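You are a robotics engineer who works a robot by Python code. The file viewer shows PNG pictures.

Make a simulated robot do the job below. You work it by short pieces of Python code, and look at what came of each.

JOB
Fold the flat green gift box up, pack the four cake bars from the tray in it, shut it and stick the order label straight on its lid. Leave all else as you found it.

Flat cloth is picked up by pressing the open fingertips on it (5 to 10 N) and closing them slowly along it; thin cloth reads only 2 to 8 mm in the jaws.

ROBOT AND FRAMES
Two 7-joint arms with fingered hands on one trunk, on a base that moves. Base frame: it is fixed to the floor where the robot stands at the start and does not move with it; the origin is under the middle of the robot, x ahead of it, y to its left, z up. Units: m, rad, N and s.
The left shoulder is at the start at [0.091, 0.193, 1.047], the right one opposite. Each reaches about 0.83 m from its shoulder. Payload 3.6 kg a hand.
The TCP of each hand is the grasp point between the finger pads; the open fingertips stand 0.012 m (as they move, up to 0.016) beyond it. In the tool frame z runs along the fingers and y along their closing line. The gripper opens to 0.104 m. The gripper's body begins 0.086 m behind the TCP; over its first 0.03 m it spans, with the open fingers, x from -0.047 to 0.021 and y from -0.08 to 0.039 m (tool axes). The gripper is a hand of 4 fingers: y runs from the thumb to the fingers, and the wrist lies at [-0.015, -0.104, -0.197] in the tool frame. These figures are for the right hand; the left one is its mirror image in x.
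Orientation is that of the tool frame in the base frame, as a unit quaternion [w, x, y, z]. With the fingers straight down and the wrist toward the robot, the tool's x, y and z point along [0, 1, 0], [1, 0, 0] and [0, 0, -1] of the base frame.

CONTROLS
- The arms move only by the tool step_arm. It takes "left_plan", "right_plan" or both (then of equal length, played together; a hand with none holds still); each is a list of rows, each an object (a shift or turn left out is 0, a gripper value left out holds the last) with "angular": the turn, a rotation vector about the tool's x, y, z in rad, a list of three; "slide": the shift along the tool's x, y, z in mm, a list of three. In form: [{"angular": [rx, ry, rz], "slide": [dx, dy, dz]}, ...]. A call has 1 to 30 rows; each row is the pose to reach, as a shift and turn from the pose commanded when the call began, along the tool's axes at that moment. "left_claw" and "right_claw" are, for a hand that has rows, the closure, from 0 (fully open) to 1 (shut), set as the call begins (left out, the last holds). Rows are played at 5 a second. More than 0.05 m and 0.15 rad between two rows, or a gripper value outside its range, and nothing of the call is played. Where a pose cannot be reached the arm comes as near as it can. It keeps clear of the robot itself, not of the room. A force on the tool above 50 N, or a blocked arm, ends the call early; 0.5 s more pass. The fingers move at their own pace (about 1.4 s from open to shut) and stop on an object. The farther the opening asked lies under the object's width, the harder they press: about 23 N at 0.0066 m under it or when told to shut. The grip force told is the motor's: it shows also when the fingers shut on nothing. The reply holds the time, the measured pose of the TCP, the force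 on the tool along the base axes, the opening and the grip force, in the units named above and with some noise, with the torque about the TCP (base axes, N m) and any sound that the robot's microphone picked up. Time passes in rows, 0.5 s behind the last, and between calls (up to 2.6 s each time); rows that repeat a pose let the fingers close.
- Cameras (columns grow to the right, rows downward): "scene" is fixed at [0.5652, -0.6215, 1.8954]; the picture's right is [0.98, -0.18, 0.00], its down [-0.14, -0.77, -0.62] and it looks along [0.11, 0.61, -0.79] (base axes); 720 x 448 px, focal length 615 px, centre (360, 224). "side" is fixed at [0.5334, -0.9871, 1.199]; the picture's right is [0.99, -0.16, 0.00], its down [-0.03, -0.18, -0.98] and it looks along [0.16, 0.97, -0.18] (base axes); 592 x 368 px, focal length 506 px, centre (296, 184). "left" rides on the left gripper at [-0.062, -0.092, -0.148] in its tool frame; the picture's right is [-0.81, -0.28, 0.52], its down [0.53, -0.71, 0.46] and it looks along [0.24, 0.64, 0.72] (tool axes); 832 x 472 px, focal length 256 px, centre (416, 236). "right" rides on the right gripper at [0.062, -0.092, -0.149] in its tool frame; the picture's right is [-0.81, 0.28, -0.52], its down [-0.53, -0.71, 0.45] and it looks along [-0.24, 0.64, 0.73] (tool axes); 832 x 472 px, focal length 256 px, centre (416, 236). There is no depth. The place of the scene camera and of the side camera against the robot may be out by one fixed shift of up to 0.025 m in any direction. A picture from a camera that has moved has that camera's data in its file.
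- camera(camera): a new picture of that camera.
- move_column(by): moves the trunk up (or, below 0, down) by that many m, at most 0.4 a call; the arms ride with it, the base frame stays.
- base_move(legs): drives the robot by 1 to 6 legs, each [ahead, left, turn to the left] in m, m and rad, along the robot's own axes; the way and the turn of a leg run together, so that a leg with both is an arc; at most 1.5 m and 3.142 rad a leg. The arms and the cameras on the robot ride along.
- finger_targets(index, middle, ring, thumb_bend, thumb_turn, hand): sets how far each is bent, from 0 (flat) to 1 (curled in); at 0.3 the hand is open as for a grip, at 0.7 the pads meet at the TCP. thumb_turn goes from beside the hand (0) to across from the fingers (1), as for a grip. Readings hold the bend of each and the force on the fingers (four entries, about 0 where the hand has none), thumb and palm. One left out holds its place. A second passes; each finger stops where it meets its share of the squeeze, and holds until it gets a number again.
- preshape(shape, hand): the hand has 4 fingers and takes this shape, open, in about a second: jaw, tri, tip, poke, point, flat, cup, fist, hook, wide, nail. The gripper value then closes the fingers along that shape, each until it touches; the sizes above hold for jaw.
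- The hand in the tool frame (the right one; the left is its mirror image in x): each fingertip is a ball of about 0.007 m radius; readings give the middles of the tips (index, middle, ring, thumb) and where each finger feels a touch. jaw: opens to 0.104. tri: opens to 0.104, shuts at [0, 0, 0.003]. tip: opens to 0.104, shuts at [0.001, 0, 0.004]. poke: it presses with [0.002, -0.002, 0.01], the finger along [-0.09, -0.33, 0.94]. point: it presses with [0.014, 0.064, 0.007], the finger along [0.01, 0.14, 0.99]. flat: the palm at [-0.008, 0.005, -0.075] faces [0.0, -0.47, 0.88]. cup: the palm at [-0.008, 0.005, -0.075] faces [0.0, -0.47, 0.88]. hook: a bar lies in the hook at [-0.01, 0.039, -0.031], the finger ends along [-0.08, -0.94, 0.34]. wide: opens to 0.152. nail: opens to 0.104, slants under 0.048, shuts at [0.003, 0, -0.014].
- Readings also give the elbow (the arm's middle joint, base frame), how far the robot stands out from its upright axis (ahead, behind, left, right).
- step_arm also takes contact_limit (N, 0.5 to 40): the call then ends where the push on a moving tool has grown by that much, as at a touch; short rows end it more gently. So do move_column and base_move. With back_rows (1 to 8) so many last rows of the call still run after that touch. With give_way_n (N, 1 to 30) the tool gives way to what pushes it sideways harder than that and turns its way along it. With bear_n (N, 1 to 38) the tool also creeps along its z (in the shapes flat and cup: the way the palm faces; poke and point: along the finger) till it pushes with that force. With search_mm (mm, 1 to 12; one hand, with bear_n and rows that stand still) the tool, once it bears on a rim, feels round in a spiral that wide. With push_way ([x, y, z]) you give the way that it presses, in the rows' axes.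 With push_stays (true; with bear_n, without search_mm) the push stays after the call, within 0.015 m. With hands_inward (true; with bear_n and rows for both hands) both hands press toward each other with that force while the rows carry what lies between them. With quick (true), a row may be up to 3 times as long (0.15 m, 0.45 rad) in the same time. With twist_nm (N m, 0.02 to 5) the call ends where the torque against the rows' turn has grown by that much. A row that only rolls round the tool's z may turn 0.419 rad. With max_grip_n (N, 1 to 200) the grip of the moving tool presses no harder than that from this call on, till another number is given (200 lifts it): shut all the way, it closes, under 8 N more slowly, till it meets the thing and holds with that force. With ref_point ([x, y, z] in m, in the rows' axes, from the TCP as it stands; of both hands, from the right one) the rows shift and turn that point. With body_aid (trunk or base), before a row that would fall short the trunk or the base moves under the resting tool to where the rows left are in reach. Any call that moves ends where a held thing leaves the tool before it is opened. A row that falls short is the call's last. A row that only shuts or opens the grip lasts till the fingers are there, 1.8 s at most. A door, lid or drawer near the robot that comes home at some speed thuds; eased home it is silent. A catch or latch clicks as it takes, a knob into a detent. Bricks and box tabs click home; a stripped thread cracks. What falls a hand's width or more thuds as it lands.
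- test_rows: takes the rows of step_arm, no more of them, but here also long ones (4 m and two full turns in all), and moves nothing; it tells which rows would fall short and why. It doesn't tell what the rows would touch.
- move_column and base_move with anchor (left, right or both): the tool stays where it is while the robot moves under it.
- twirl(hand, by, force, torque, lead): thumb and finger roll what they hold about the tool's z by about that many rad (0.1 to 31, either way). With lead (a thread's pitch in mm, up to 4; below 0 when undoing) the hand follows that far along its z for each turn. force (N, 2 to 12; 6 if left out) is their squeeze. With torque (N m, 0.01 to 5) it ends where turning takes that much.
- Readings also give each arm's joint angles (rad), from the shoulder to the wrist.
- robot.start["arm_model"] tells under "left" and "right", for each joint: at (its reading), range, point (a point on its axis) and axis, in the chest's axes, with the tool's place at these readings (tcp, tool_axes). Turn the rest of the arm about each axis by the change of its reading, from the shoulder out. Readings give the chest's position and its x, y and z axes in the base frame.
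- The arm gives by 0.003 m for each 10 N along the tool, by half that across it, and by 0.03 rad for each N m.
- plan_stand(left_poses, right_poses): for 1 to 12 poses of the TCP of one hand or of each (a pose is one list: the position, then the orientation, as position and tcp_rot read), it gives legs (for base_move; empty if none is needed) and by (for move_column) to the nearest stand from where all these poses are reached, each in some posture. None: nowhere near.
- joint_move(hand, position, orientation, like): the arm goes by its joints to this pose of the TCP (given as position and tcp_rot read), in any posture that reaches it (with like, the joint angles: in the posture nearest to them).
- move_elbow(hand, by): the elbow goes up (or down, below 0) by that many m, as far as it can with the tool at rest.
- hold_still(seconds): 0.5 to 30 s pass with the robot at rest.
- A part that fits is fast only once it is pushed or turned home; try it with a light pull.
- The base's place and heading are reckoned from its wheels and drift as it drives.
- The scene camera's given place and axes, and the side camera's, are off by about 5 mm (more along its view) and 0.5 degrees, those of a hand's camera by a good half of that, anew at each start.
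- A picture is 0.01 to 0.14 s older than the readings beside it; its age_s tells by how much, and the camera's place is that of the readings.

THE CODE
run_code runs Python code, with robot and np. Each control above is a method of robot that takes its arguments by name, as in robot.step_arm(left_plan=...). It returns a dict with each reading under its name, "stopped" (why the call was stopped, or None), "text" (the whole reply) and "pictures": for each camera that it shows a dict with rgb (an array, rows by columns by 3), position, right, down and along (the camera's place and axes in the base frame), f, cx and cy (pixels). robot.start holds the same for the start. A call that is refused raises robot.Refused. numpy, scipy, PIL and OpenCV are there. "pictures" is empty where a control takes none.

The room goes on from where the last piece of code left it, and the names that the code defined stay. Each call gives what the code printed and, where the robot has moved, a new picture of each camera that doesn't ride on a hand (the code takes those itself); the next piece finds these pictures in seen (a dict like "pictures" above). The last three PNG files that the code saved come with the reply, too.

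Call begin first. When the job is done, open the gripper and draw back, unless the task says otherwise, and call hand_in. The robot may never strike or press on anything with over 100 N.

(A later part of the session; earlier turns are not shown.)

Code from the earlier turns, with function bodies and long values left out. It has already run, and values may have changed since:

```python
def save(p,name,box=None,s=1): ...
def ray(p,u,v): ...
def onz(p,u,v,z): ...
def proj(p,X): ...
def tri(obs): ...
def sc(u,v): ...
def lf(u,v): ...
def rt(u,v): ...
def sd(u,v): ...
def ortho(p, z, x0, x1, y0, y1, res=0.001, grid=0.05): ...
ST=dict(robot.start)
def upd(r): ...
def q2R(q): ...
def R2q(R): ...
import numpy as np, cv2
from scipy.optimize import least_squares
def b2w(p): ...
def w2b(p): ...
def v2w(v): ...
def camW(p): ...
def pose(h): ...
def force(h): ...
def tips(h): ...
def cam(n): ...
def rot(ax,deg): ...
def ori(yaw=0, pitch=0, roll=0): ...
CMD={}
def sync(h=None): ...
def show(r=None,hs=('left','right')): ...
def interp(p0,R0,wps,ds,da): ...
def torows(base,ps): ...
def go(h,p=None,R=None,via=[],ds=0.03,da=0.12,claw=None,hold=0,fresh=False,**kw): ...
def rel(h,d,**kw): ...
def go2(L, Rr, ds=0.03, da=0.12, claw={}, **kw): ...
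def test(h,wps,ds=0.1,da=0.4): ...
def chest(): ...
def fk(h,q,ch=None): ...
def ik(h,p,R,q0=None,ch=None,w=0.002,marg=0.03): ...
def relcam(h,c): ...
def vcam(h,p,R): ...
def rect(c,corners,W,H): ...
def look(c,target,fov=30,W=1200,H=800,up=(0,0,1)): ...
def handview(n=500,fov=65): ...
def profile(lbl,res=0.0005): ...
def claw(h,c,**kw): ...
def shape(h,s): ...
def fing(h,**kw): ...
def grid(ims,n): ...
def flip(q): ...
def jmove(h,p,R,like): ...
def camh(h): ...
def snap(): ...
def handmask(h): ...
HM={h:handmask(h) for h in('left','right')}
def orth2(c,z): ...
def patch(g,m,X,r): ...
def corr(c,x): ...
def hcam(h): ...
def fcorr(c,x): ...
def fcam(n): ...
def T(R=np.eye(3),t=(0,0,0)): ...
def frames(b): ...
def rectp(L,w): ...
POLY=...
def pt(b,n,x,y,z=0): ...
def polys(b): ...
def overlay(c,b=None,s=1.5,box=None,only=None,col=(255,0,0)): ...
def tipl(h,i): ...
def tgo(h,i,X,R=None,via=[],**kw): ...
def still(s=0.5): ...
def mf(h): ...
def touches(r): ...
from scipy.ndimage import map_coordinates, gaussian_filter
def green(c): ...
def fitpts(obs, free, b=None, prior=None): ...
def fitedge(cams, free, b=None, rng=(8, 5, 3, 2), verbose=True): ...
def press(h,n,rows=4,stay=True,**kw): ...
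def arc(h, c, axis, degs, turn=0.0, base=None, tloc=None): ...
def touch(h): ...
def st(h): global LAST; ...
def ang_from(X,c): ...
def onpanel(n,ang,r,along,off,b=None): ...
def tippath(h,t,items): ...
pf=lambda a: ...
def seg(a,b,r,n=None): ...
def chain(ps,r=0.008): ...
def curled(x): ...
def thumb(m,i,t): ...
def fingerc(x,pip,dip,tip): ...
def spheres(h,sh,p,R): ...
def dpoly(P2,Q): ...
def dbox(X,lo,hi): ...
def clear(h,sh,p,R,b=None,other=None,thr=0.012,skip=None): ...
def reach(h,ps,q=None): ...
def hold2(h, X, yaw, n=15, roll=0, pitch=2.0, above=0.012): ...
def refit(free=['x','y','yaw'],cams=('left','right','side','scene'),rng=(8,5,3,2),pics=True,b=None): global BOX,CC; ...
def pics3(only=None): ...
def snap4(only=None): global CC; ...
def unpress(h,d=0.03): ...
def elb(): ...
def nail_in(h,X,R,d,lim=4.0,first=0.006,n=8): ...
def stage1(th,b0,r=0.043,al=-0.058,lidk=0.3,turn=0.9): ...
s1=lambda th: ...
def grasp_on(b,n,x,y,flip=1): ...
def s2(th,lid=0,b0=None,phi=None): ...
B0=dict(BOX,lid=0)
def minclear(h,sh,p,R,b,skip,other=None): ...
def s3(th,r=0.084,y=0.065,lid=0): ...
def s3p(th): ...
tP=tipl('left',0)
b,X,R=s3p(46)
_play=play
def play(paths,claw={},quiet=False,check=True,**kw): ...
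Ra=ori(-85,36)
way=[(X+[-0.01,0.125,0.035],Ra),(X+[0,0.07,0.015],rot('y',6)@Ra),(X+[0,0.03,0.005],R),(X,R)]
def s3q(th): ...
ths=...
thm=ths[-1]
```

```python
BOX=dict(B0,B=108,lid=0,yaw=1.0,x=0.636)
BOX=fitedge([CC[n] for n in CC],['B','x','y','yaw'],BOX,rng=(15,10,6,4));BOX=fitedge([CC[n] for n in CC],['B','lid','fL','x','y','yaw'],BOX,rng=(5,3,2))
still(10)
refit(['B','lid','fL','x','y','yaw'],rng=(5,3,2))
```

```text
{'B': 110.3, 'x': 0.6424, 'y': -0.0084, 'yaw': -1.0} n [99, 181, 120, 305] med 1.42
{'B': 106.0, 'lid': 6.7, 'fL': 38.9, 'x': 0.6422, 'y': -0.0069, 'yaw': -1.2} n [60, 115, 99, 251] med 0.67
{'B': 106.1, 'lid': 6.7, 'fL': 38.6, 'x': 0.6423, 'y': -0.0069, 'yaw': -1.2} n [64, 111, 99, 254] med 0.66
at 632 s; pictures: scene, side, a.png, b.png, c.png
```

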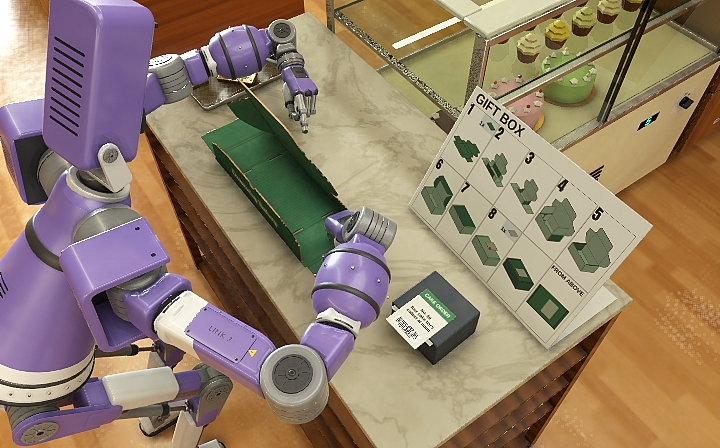

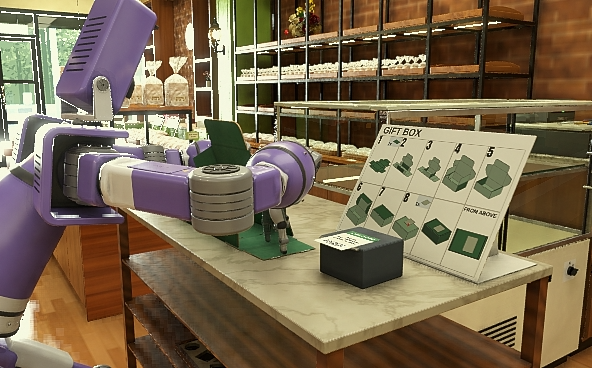

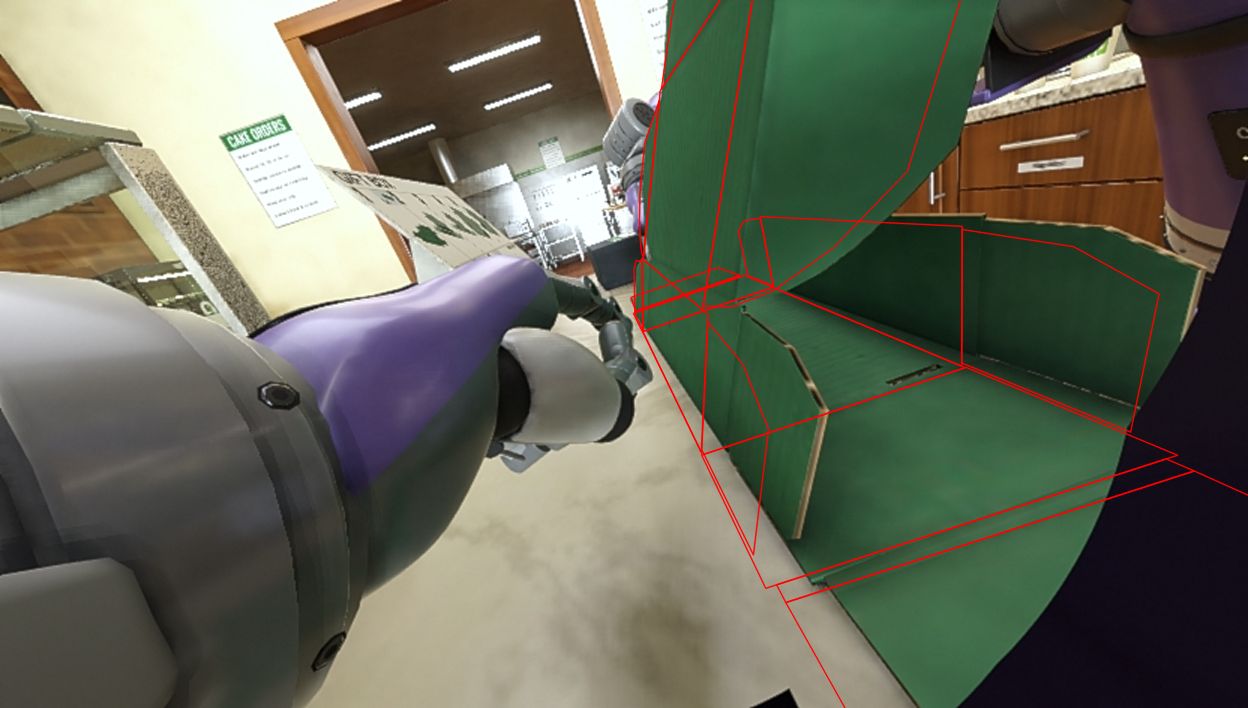

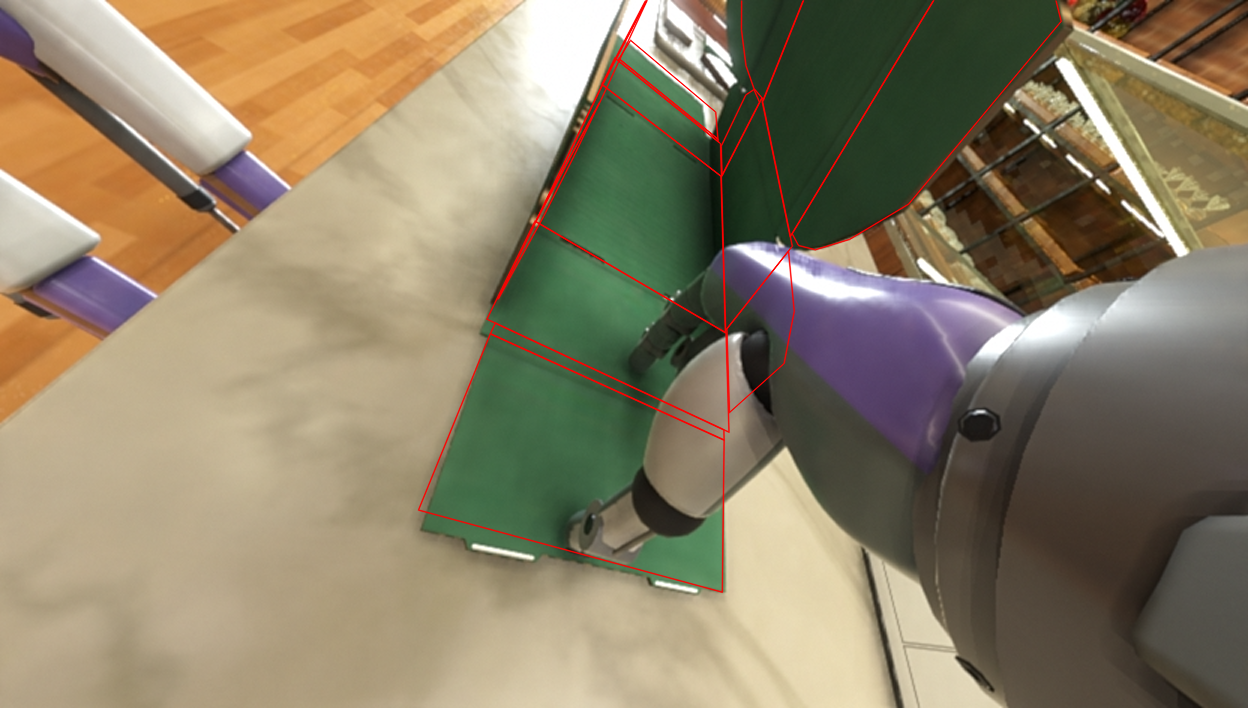

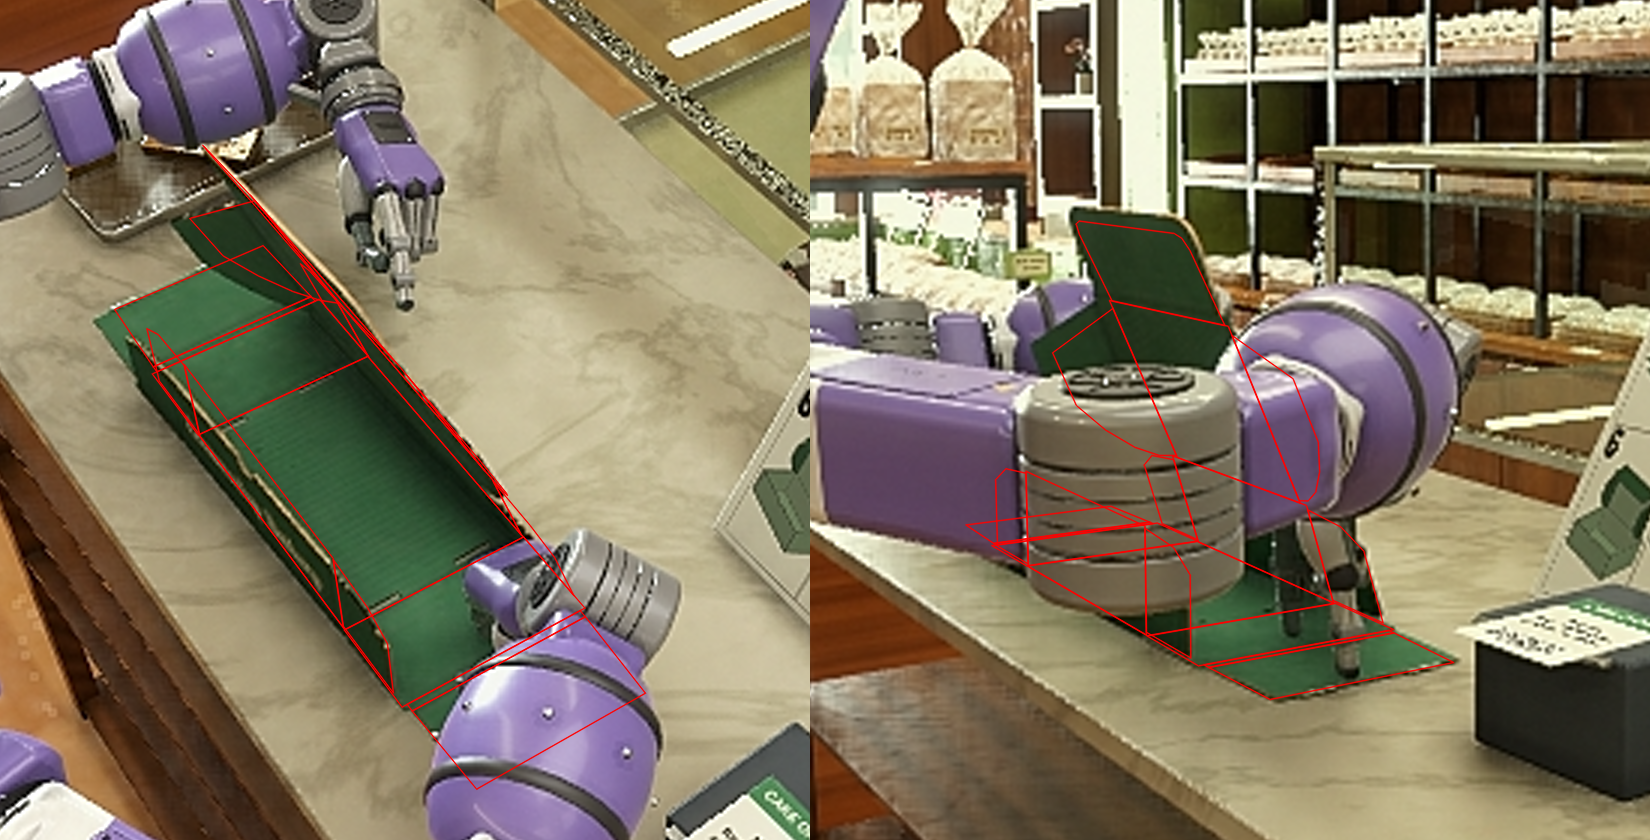

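```python
def mask_of(c,b,s=1):
    m=np.zeros(c['rgb'].shape[:2],np.uint8)
    for n,Q in polys(b).items():
        z=(Q-c['position'])@c['along']; out=[]
        for i in range(len(Q)):
            j=(i+1)%len(Q)
            if z[i]>0.02: out.append(Q[i])
            if (z[i]>0.02)!=(z[j]>0.02): out.append(Q[i]+(Q[j]-Q[i])*(0.02-z[i])/(z[j]-z[i]))
        if len(out)>2: cv2.fillPoly(m,[np.round((proj(c,np.array(out))-0.5)*16).astype(np.int32)],1,cv2.LINE_8,4)
    return m
def fitedge(cams,free,b=None,rng=(8,5,3,2),verbose=True,only=None):
    b=dict(b or BOX); G=[gaussian_filter(green(c),0.6) for c in cams]; sc_=np.array([(0.001 if k in('x','y','z') else 0.4 if k in('yaw','pitch','roll') else 1) for k in free])
    S=[]
    for n,Q in POLY.items():
        if only and n not in only: continue
        Q=np.array(Q)
        for i in range(len(Q)):
            a,e=Q[i],Q[(i+1)%len(Q)]; L=np.linalg.norm(e-a); m=max(1,int(L/0.006))
            for t in (np.arange(m)+0.5)/m: S.append((n,a+(e-a)*t,(e-a)/L))
    names=[s[0] for s in S];A=np.array([[*s[1],0.0,1] for s in S]);Dv=np.array([[*s[2],0,0] for s in S])
    def world(d):
        fr=frames(d); M=np.array([fr[n] for n in names]); return np.einsum('nij,nj->ni',M,A)[:,:3],np.einsum('nij,nj->ni',M,Dv)[:,:3]
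    for R0_ in rng:
        X,D=world(b); C=[]
        for c,g in zip(cams,G):
            R_=R0_*(2 if 'hand' in c else 1); wt=0.6 if 'hand' in c else 1
            uv=proj(c,X); t=proj(c,X+0.001*D)-uv; t/=np.linalg.norm(t,axis=1)[:,None]+1e-9; nn=np.c_[-t[:,1],t[:,0]]
            ok=(((X-c['position'])@c['along'])>0.03)&(uv[:,0]>6)&(uv[:,1]>6)&(uv[:,0]<g.shape[1]-6)&(uv[:,1]<g.shape[0]-6)
            m=mask_of(c,b); sm=lambda P_,im=m:map_coordinates(im,[P_[:,1]-0.5,P_[:,0]-0.5],order=0,mode='nearest').astype(int)
            m1,m2=sm(uv+2.5*nn),sm(uv-2.5*nn); ok&=m1!=m2; nn=nn*np.where(m1>m2,-1,1)[:,None]  # nn points outward
            if 'hand' in c: ok&=sm(uv,HM[c['hand']])>0
            ss=np.arange(-R_-3,R_+3.01,0.5); Pp=uv[:,None]+nn[:,None]*ss[None,:,None]
            pr=map_coordinates(g,[Pp[...,1]-0.5,Pp[...,0]-0.5],order=1,mode='nearest')
            idx=[];tg=[]
            for i in np.where(ok)[0]:
                p_=pr[i]-0.11; z=np.where((p_[:-1]>0)&(p_[1:]<=0)&(abs(ss[:-1])<=R_))[0]
                z=[k for k in z if pr[i][max(k-5,0):k+1].max()>0.17 and pr[i][k:k+6].min()<0.05]
                if not z: continue
                z=min(z,key=lambda k:abs(ss[k])); idx.append(i); tg.append(uv[i]+nn[i]*(ss[z]+0.5*p_[z]/(p_[z]-p_[z+1])))
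            if idx: C.append((c,np.array(idx),np.array(tg),nn[idx],wt))
        x0=np.array([b[k] for k in free],float)
        def f(x):
            d=dict(b); d.update(zip(free,x)); X,_=world(d)
            return np.r_[np.concatenate([wt*((proj(c,X[i])-tg)*nn).sum(1) for c,i,tg,nn,wt in C]),0.3*(x-x0)/sc_]
        s=least_squares(f,x0,x_scale=sc_,loss='cauchy',f_scale=max(1,R0_/2),max_nfev=20); b.update(zip(free,map(float,s.x)))
    if verbose: print({k:round(b[k],4 if k in('x','y','z') else 1) for k in free},'n',[len(c[1]) for c in C],'med',np.median(abs(s.fun)).round(2))
    return b
sync('left');rel('left',(0.0,0.06,0.03),quiet=True,ds=0.02)
go('left',(0.70,0.24,0.99),ori(-80,20),quiet=True,ds=0.02)
BOX=dict(B0,B=102,lid=2,yaw=2.0,x=0.632)
refit(['B','x','y','yaw'],rng=(12,8,5),pics=False);refit(['B','lid','F','fL','x','y','yaw'],rng=(5,3,2))
```

```text
{'B': 108.9, 'x': 0.6359, 'y': -0.0075, 'yaw': 1.2} n [471, 230, 112, 255] med 0.58
{'B': 108.4, 'lid': 2.2, 'F': 92.0, 'fL': 38.5, 'x': 0.6349, 'y': -0.0071, 'yaw': 1.2} n [480, 92, 113, 242] med 0.4
at 635 s; pictures: scene, side, a.png, b.png, c.png
```

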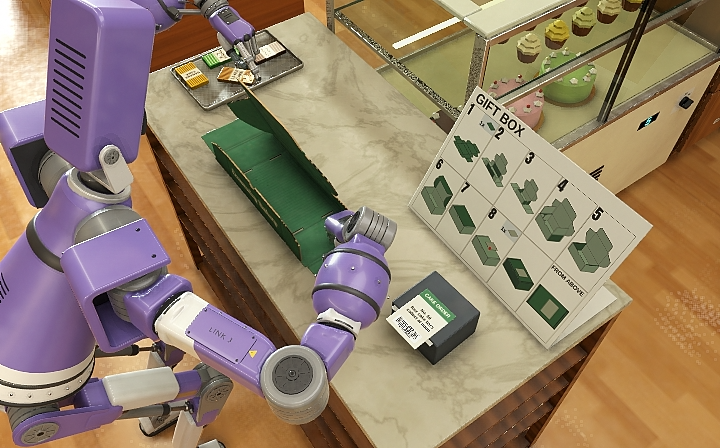

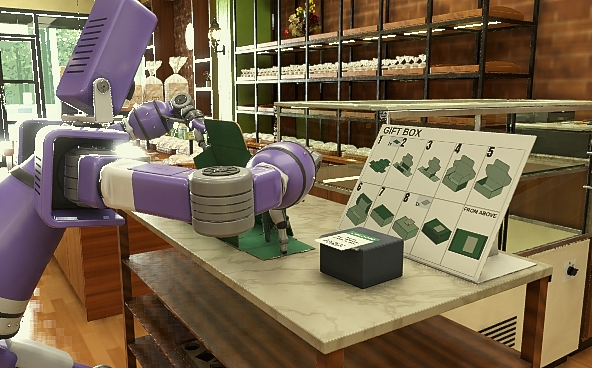

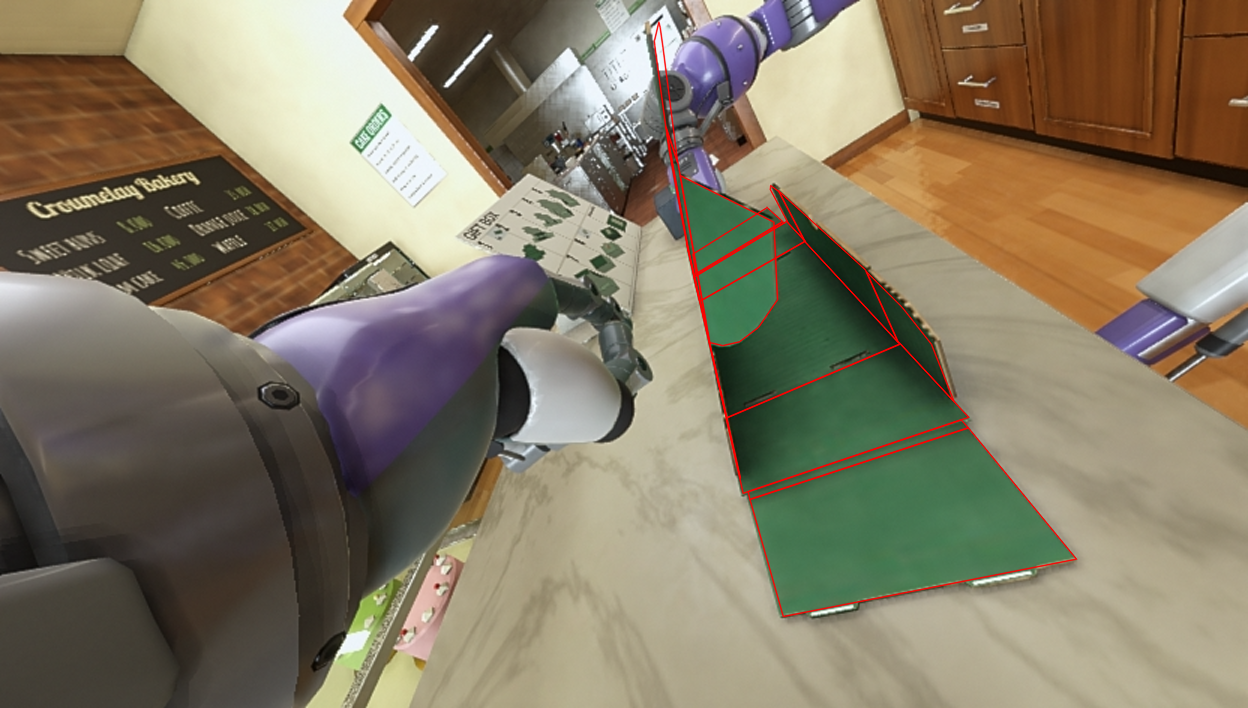

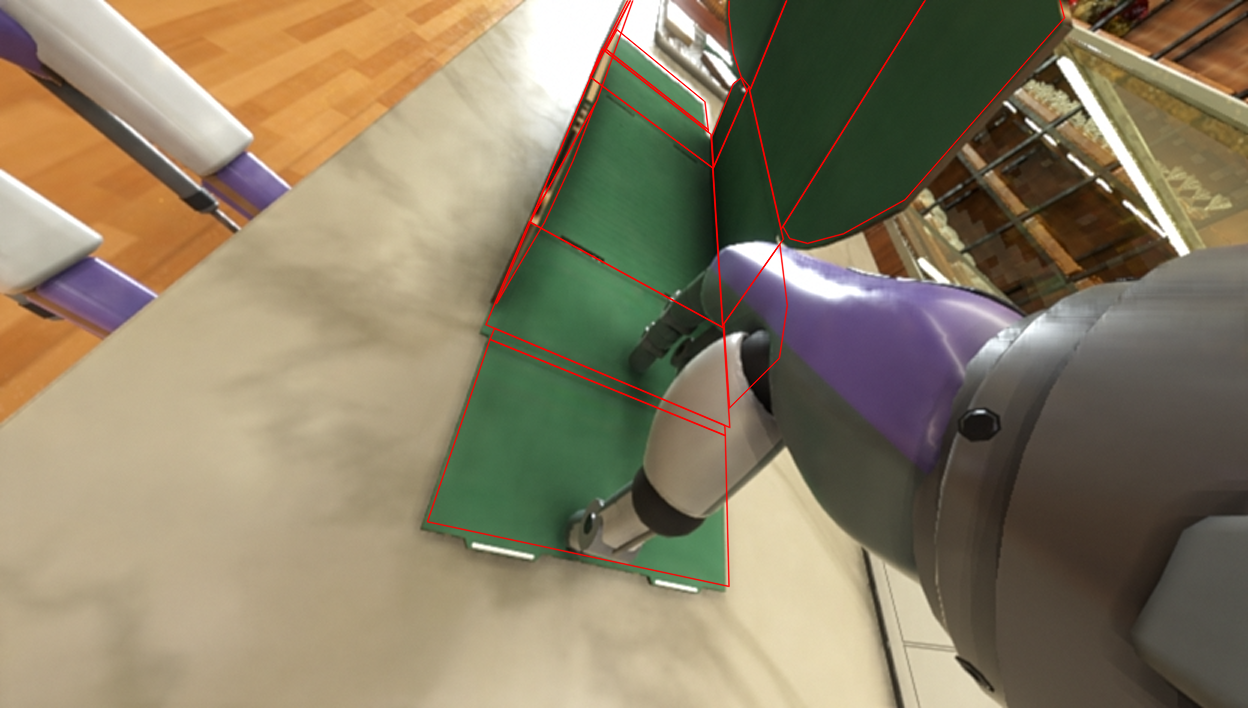

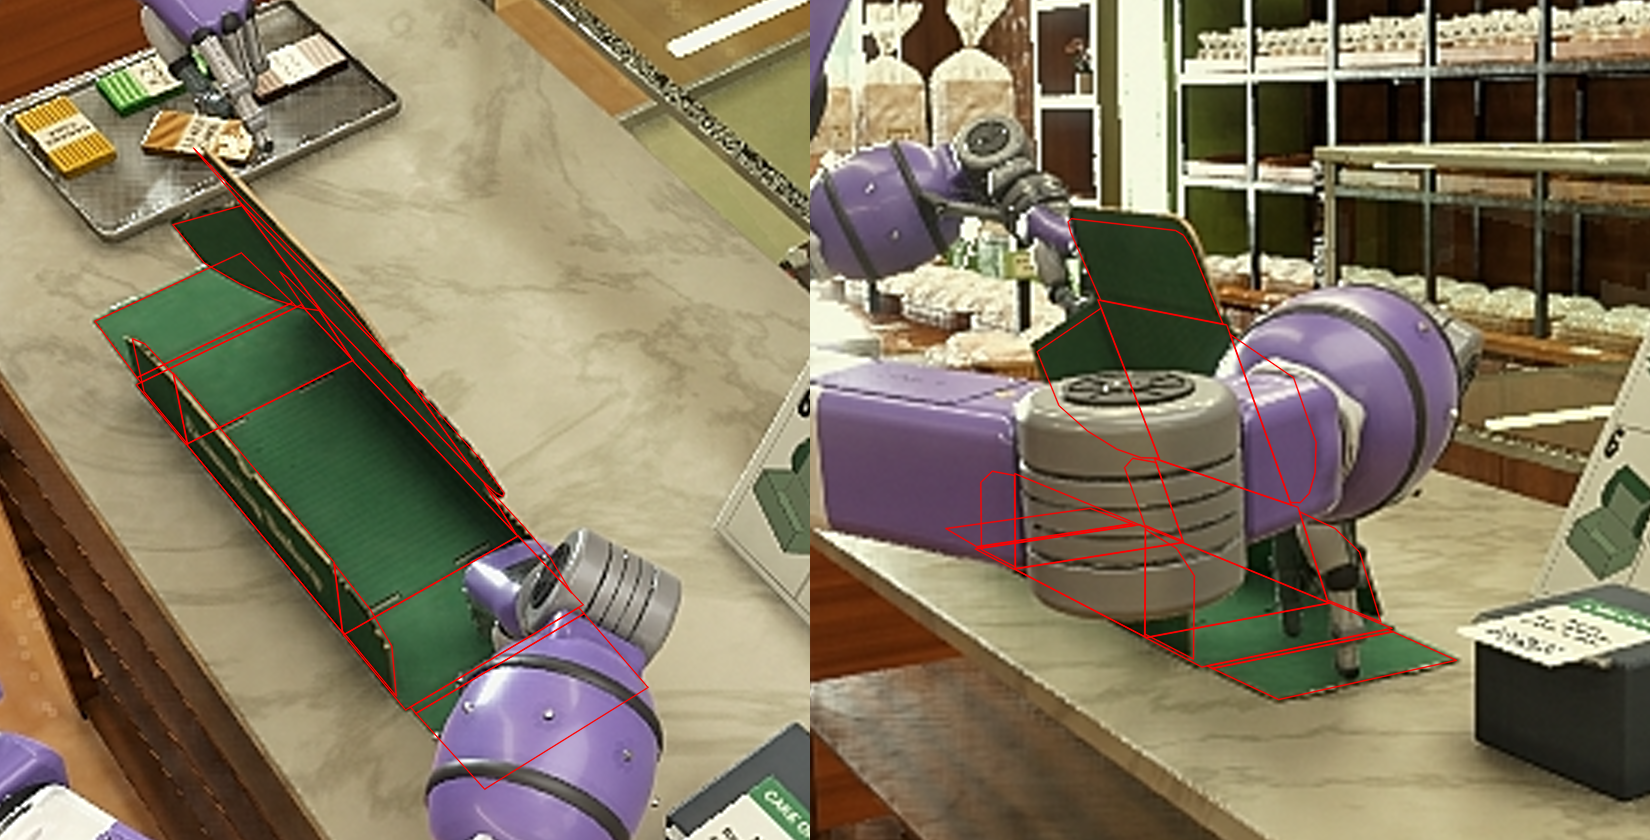

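```python
B0=dict(BOX)
def search(h,sh,t,bs,Xs,yaws,pits,rolls,skip,other=None,n=6,wz=0.96):
    res=[];sg=1 if h=='left' else -1
    sho=chest()[0]+[0.018,0.193*sg,-0.01]
    for yw in yaws:
        for p_ in pits:
            for rl in rolls:
                R=ori(yw,p_,rl); cs=[];ds=[];zs=[]
                for b,X in zip(bs,Xs):
                    p=X-R@t; cs.append(minclear(h,sh,p,R,b,skip,other)); W=p+R@[0.015*sg,-0.104,-0.197]; ds.append(np.linalg.norm(W-sho));zs.append(W[2])
                if max(ds)<0.585 and min(ds)>0.25 and min(zs)>wz: res.append((min(cs),yw,p_,rl,round(min(ds),2),round(max(ds),2),round(min(zs),2)))
    res.sort(key=lambda r:-r[0][0]);[print('   ',r[0],*r[1:]) for r in res[:n]]
tP=np.array([-0.0135,0.063,0.0005]);skipP=[tP,tP+[0,-0.001,-0.008]]
def s4(th,r=0.07,y=0.06):
    b=dict(B0,B=th,lid=0); return b,pt(b,'B',r,y,0.0088)
bs,Xs=zip(*[s4(t) for t in(108,80,55)])
search('left','point',tP,bs,Xs,(-80,-65,-50,-35,-20),(15,30,45,60),(-20,0,20),skipP)
```

```text
(-10, 'fL') -50 30 0 0.28 0.35 0.99
    (-11, 'eBL') -80 30 -20 0.48 0.54 0.97
    (-12, 'fL') -65 30 0 0.35 0.41 0.99
    (-12, 'fL') -50 15 -20 0.36 0.42 1.03
    (-12, 'fL') -50 30 -20 0.35 0.41 0.97
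    (-12, 'fL') -35 30 -20 0.29 0.35 0.97
at 635 s; pictures: none, as the robot has not moved
```

```python
unpress('right',0.06);go('right',(0.64,-0.26,0.95),ori(70,5),quiet=True)
sync('left');go('left',(0.68,0.28,0.99),ori(-70,15),quiet=True)
r=upd(robot.move_column(by=0.11,anchor='both'));print(r['stopped'])
r=upd(robot.base_move(legs=[[-0.07,0,0]],anchor='both'));sync();show(r);elb();print(chest()[0])
refit(['B','lid','F','fL','x','y','yaw'],rng=(8,5,3,2));B0=dict(BOX)
bs,Xs=zip(*[s4(t) for t in(108,80,55)])
search('left','point',tP,bs,Xs,(-50,-35,-20,-5),(15,30,45,60),(-20,0,20),skipP)
bs,Xs=zip(*[s4(t,y=0.03) for t in(108,80,55)])
search('left','point',tP,bs,Xs,(-50,-35,-20,-5),(15,30,45,60),(-20,0,20),skipP)
```

```text
None
left p [0.6802 0.2789 0.992 ] z [ 0.09 -0.24 -0.97] y [ 0.33 -0.91  0.26] F [-0.  -0.3 -0.7] open 0.096 ff [0.0, 0.0, 0.0, 0.0, 0.0, 0.0]
right p [ 0.6361 -0.2636  0.9494] z [ 0.03  0.08 -1.  ] y [0.34 0.94 0.08] F [-0.  -0.8  0.1] open 0.078 ff [0.0, 0.0, 0.0, 0.0, 0.0, 0.0]
elbows [0.357 0.451 1.115] [ 0.336 -0.467  1.126]
[ 0.1628 -0.0005  1.1542]
{'B': 109.1, 'lid': 1.3, 'F': 92.0, 'fL': 38.0, 'x': 0.6355, 'y': -0.0076, 'yaw': 1.0} n [232, 123, 321, 221] med 0.49
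    (5, 'lid') -20 15 20 0.32 0.37 1.05
    (4, 'lid') -5 15 20 0.34 0.39 1.05
    (3, 'lid') -5 15 0 0.32 0.37 1.05
    (-1, 'F') -20 30 0 0.32 0.38 0.99
    (-2, 'F') -35 30 20 0.32 0.37 0.99
    (-3, 'fL') -35 15 20 0.32 0.38 1.05
    (5, 'lid') -35 15 20 0.33 0.38 1.05
    (5, 'lid') -20 15 20 0.33 0.38 1.05
    (4, 'lid') -5 15 20 0.35 0.41 1.05
    (3, 'eFL') -50 30 20 0.35 0.4 0.99
    (3, 'lid') -20 15 0 0.33 0.39 1.05
    (3, 'lid') -5 15 -20 0.33 0.38 1.03
at 642 s; pictures: scene, side, a.png, b.png, c.png
```

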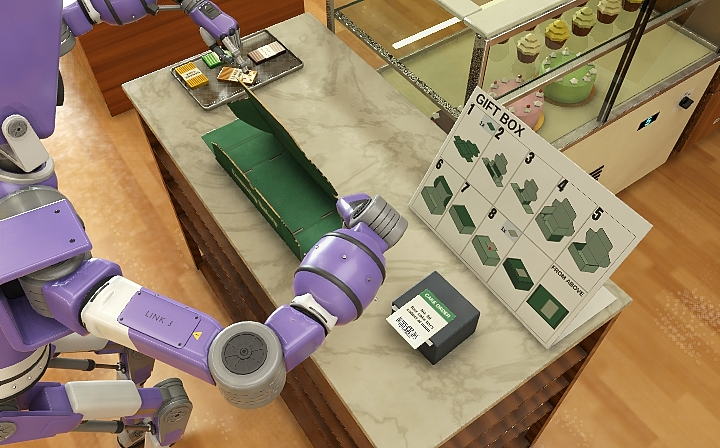

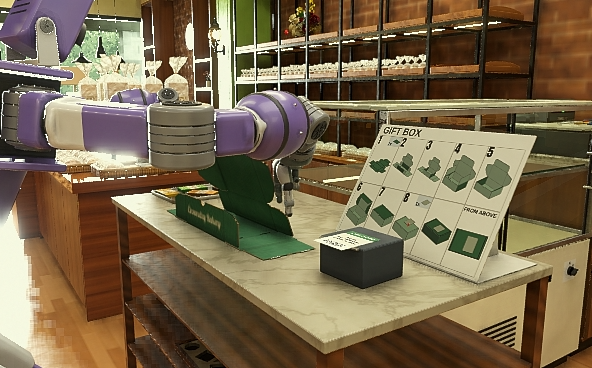

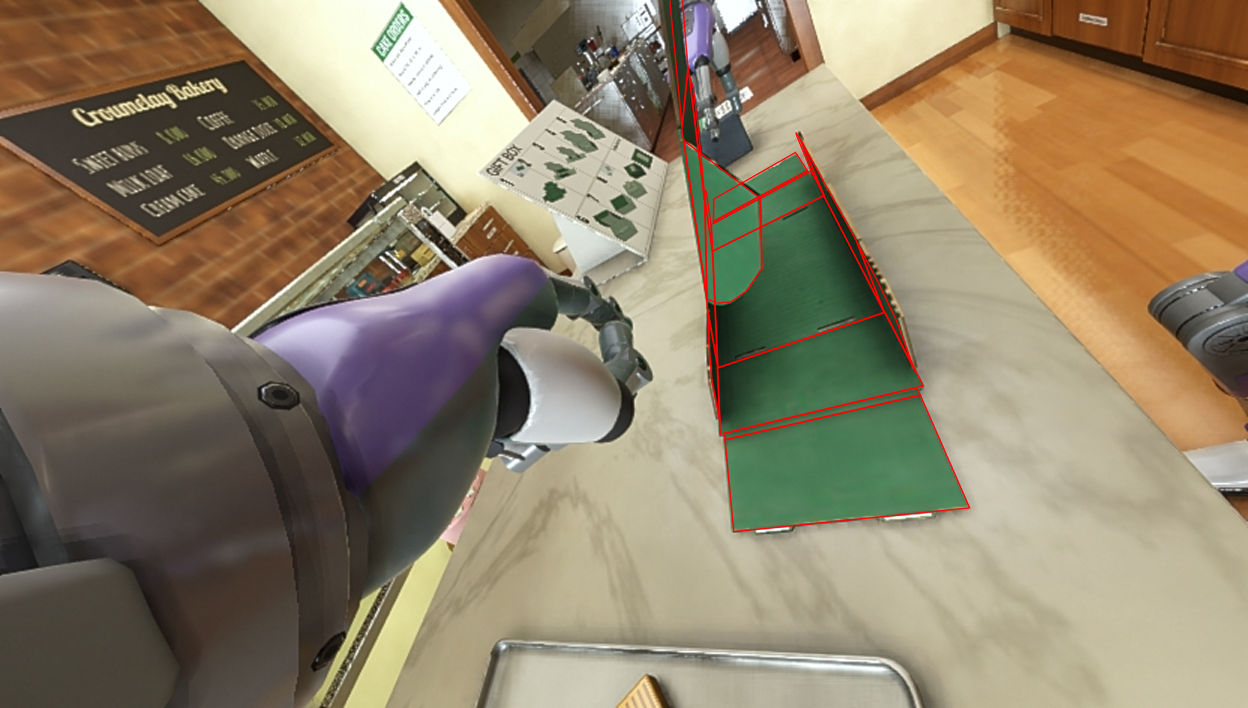

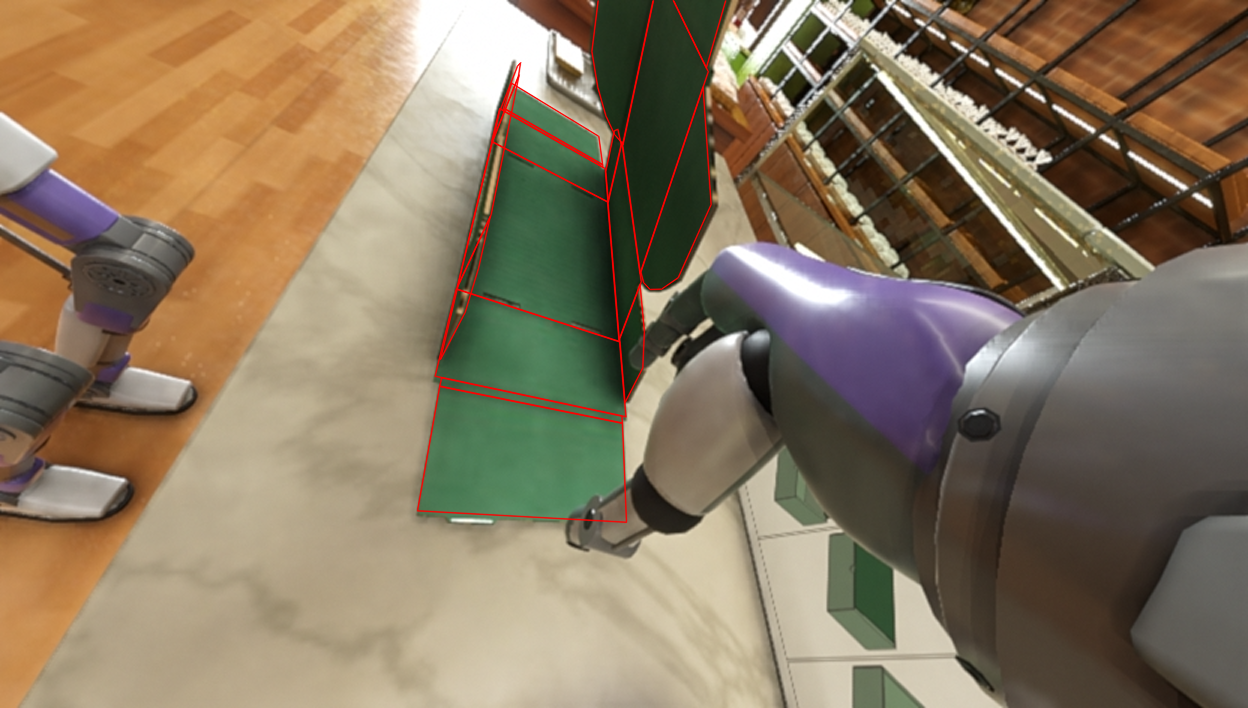

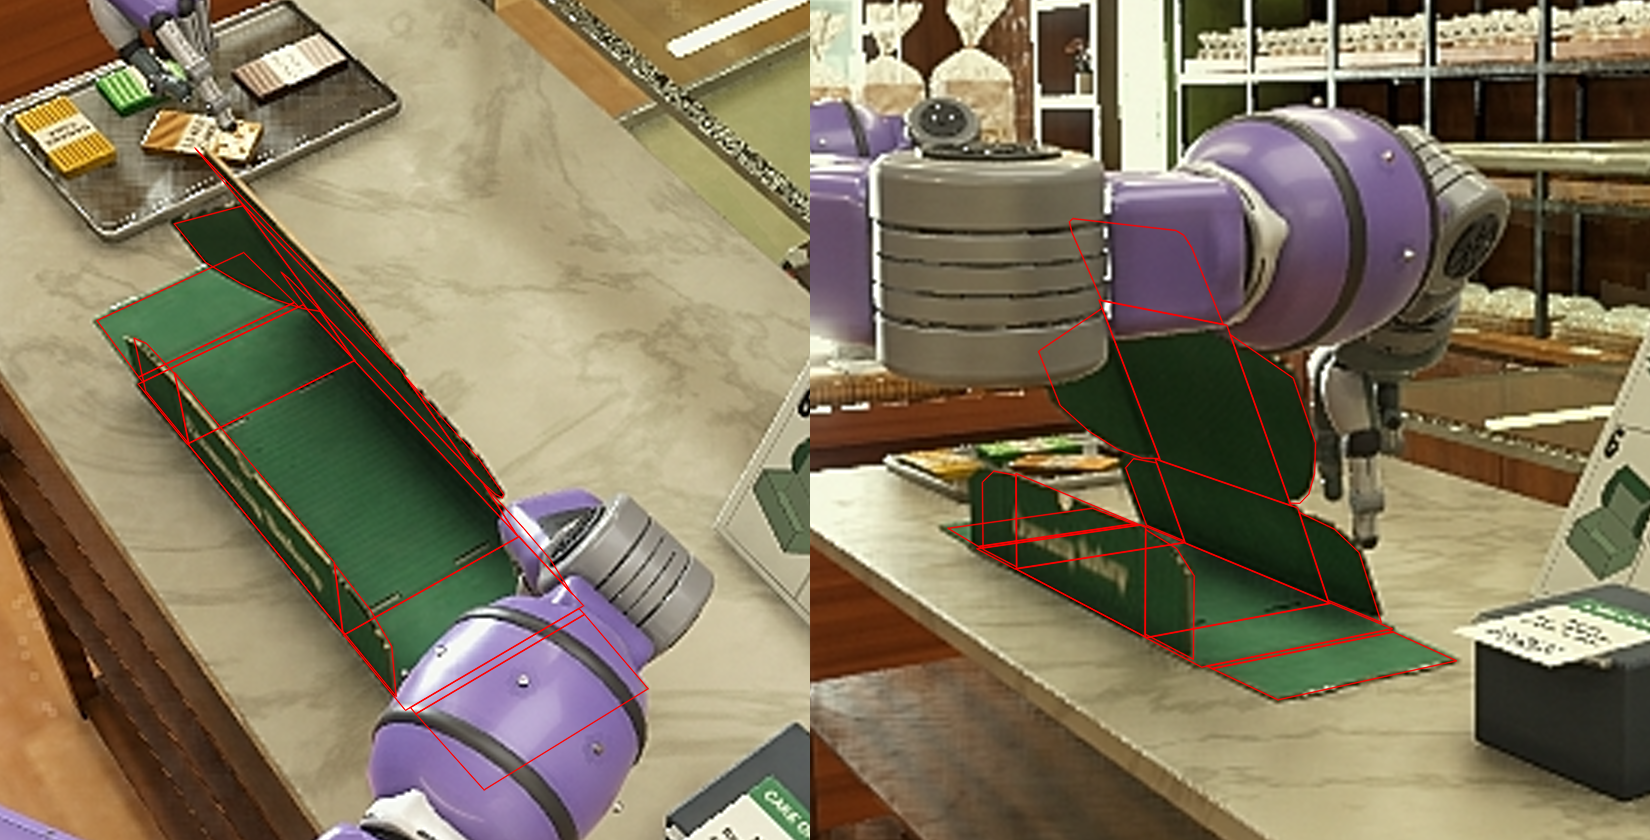

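```python
def pathclear(h,sh,wps,b,skip=None,other=None,thr=0.006):
    worst={}
    for p,R in interp(*CMD[h],wps,0.012,0.08):
        for k,v in clear(h,sh,p,R,b,other,thr=thr,skip=skip).items():
            if k not in worst or v[0]<worst[k][0]: worst[k]=v
    return worst
go('right',(0.63,-0.228,0.90),ori(80,1.3),quiet=True);sync('right')
hold2('right',(0.63,-0.228,0.843),80,25,pitch=1.0)
R=ori(-25,17,15);tP=tipl('left',0)
way=[((0.60,0.24,1.0),ori(-40,15)),((0.56,0.10,0.99),R),((0.60,0.03,0.96),R),(s4(120,y=0.03)[1],R)]
print(pathclear('left','point',tippath('left',tP,way),B0,thr=0.012))
tgo('left',0,*way[-1],via=way[:-1],quiet=True);sync('left')
for ths in(range(116,89,-3),range(88,69,-3)):
    play({'left':tippath('left',tP,[(s4(t,y=0.03)[1],R) for t in ths])},quiet=True);st('left')
play({'left':tippath('left',tP,[(s4(t,y=0.03)[1],R) for t in range(76,120,6)])},quiet=True);still(1)
BOX.update(B=100);refit(['B','lid','x','y','yaw'],rng=(8,5,3,2))
```

```text
right F [-2.94 -0.82 25.21] idx [ 0.6355 -0.1815  0.8487] thb [ 0.6213 -0.2717  0.8487] ff [10.1, 0.0, 0.0, 0.0, 15.1, 0.0] right_touch: [[0.0025, 0.0501, 0.0109], -, -, [0.0038, -0.0526, 0.0115]] []
{'F': (1, [-12, -16, -56])}
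Traceback (most recent call last):
  File "code69", line 13, in <module>
    tgo('left',0,*way[-1],via=way[:-1],quiet=True);sync('left')
    ~~~^^^^^^^^^^^^^^^^^^^^^^^^^^^^^^^^^^^^^^^^^^^
  File "code23", line 5, in tgo
    return go(h,np.array(X)-R@t,R,via=[(np.array(a)-A@t,A) for a,A in via],**kw)
  File "code62", line 8, in play
    if not t.startswith('every row'): raise RuntimeError(h+': '+t[:400])
                                      ^^^^^^^^^^^^^^^^^^^^^^^^^^^^^^^^^^
RuntimeError: left: left hand would fall short: row 9, 10, 11, 12, 13, 14, 15, 16 (row 9: joint 4 at its end (1 is at the shoulder); short by 0.029 m and 0.07 rad; another posture of the arm reaches the last pose; with body_aid the robot looks for a place from which the rows are in reach)
left fingertips at the last pose, as now bent (base frame): [[0.575, 0.344, 0.898], [0.49, 0.353, 0.937], [0.486, 0.366, 0.945], [
at 652 s; pictures: scene, side
```

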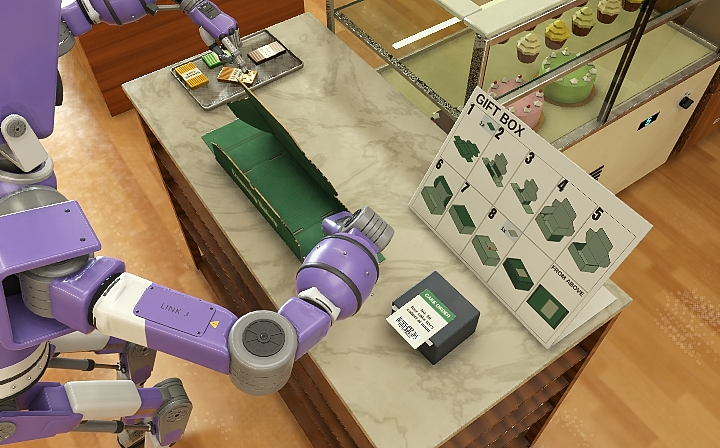

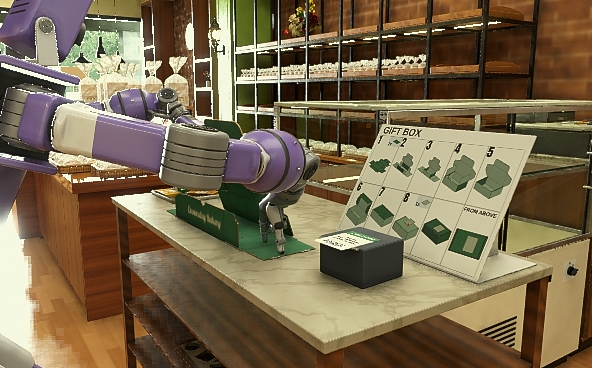

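```python
R=ori(-35,17,15)
way=[((0.60,0.24,0.98),ori(-70,15)),((0.565,0.14,0.97),ori(-65,12)),((0.575,0.06,0.96),ori(-55,12,5)),((0.62,0.03,0.945),ori(-42,15,10)),(s4(120,r=0.075,y=0.025)[1],R)]
ps=tippath('left',tP,way)
print(pathclear('left','point',ps,B0,thr=0.012),reach('left',ps));print(test('left',ps))
```

```text
{'F': (6, [-12, -16, -56])} (np.float64(0.0), array([ 1.5 ,  0.81, -1.28,  2.24,  0.32, -1.18,  0.81]))
every row is in reach
left fingertips at the last pose, as now bent (base frame): [[0.575, 0.339, 0.903], [0.493, 0.362, 0.942], [0.491, 0.376, 0.95], [0.536, 0.335, 0.917]]
at 652 s; pictures: scene, side
```

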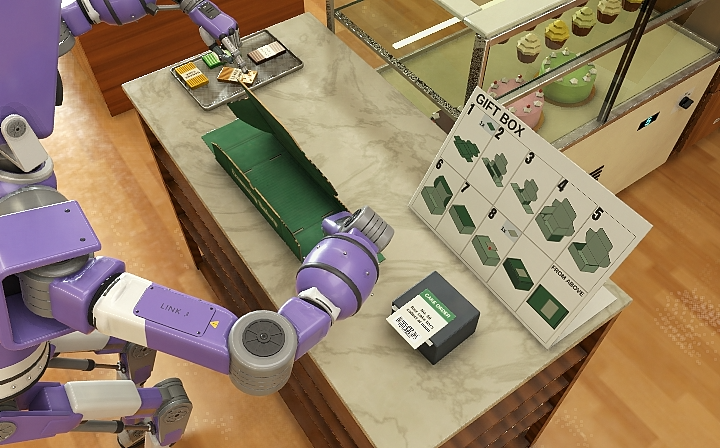

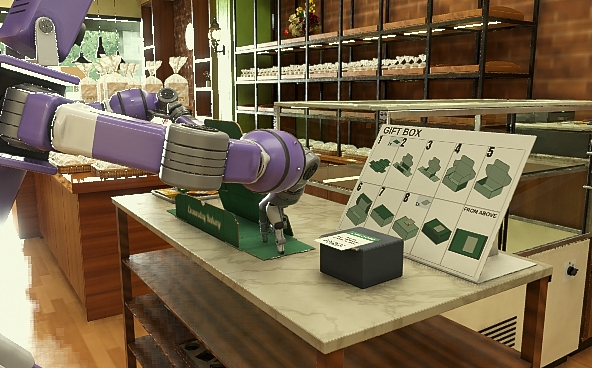

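```python
tgo('left',0,*way[-1],via=way[:-1],quiet=True,ds=0.02);sync('left');R4=R
def pushback(to,wait=0):
    play({'left':tippath('left',tP,[(s4(t,r=0.072,y=0.025)[1],R4) for t in list(range(116,to,-4))+[to]])},quiet=True);st('left')
    if wait: still(wait);st('left')
    play({'left':tippath('left',tP,[(s4(t,r=0.072,y=0.025)[1],R4) for t in range(to+5,121,5)])},quiet=True);still(1)
pushback(70)
BOX.update(B=100);refit(['B','lid'],rng=(8,5,3,2))
```

```text
left F [-1.06 -0.29  0.36] idx [0.7259 0.0203 0.9137] thb [0.6875 0.0329 0.9279] ff [0.8, 0.1, 0.1, 0.0, 0.0, 0.0] left_touch: [[-0.0105, 0.071, 0.0047], -, -, -] []
{'B': 86.1, 'lid': 19.8} n [150, 82, 268, 147] med 0.6
at 664 s; pictures: scene, side, a.png, b.png, c.png
```

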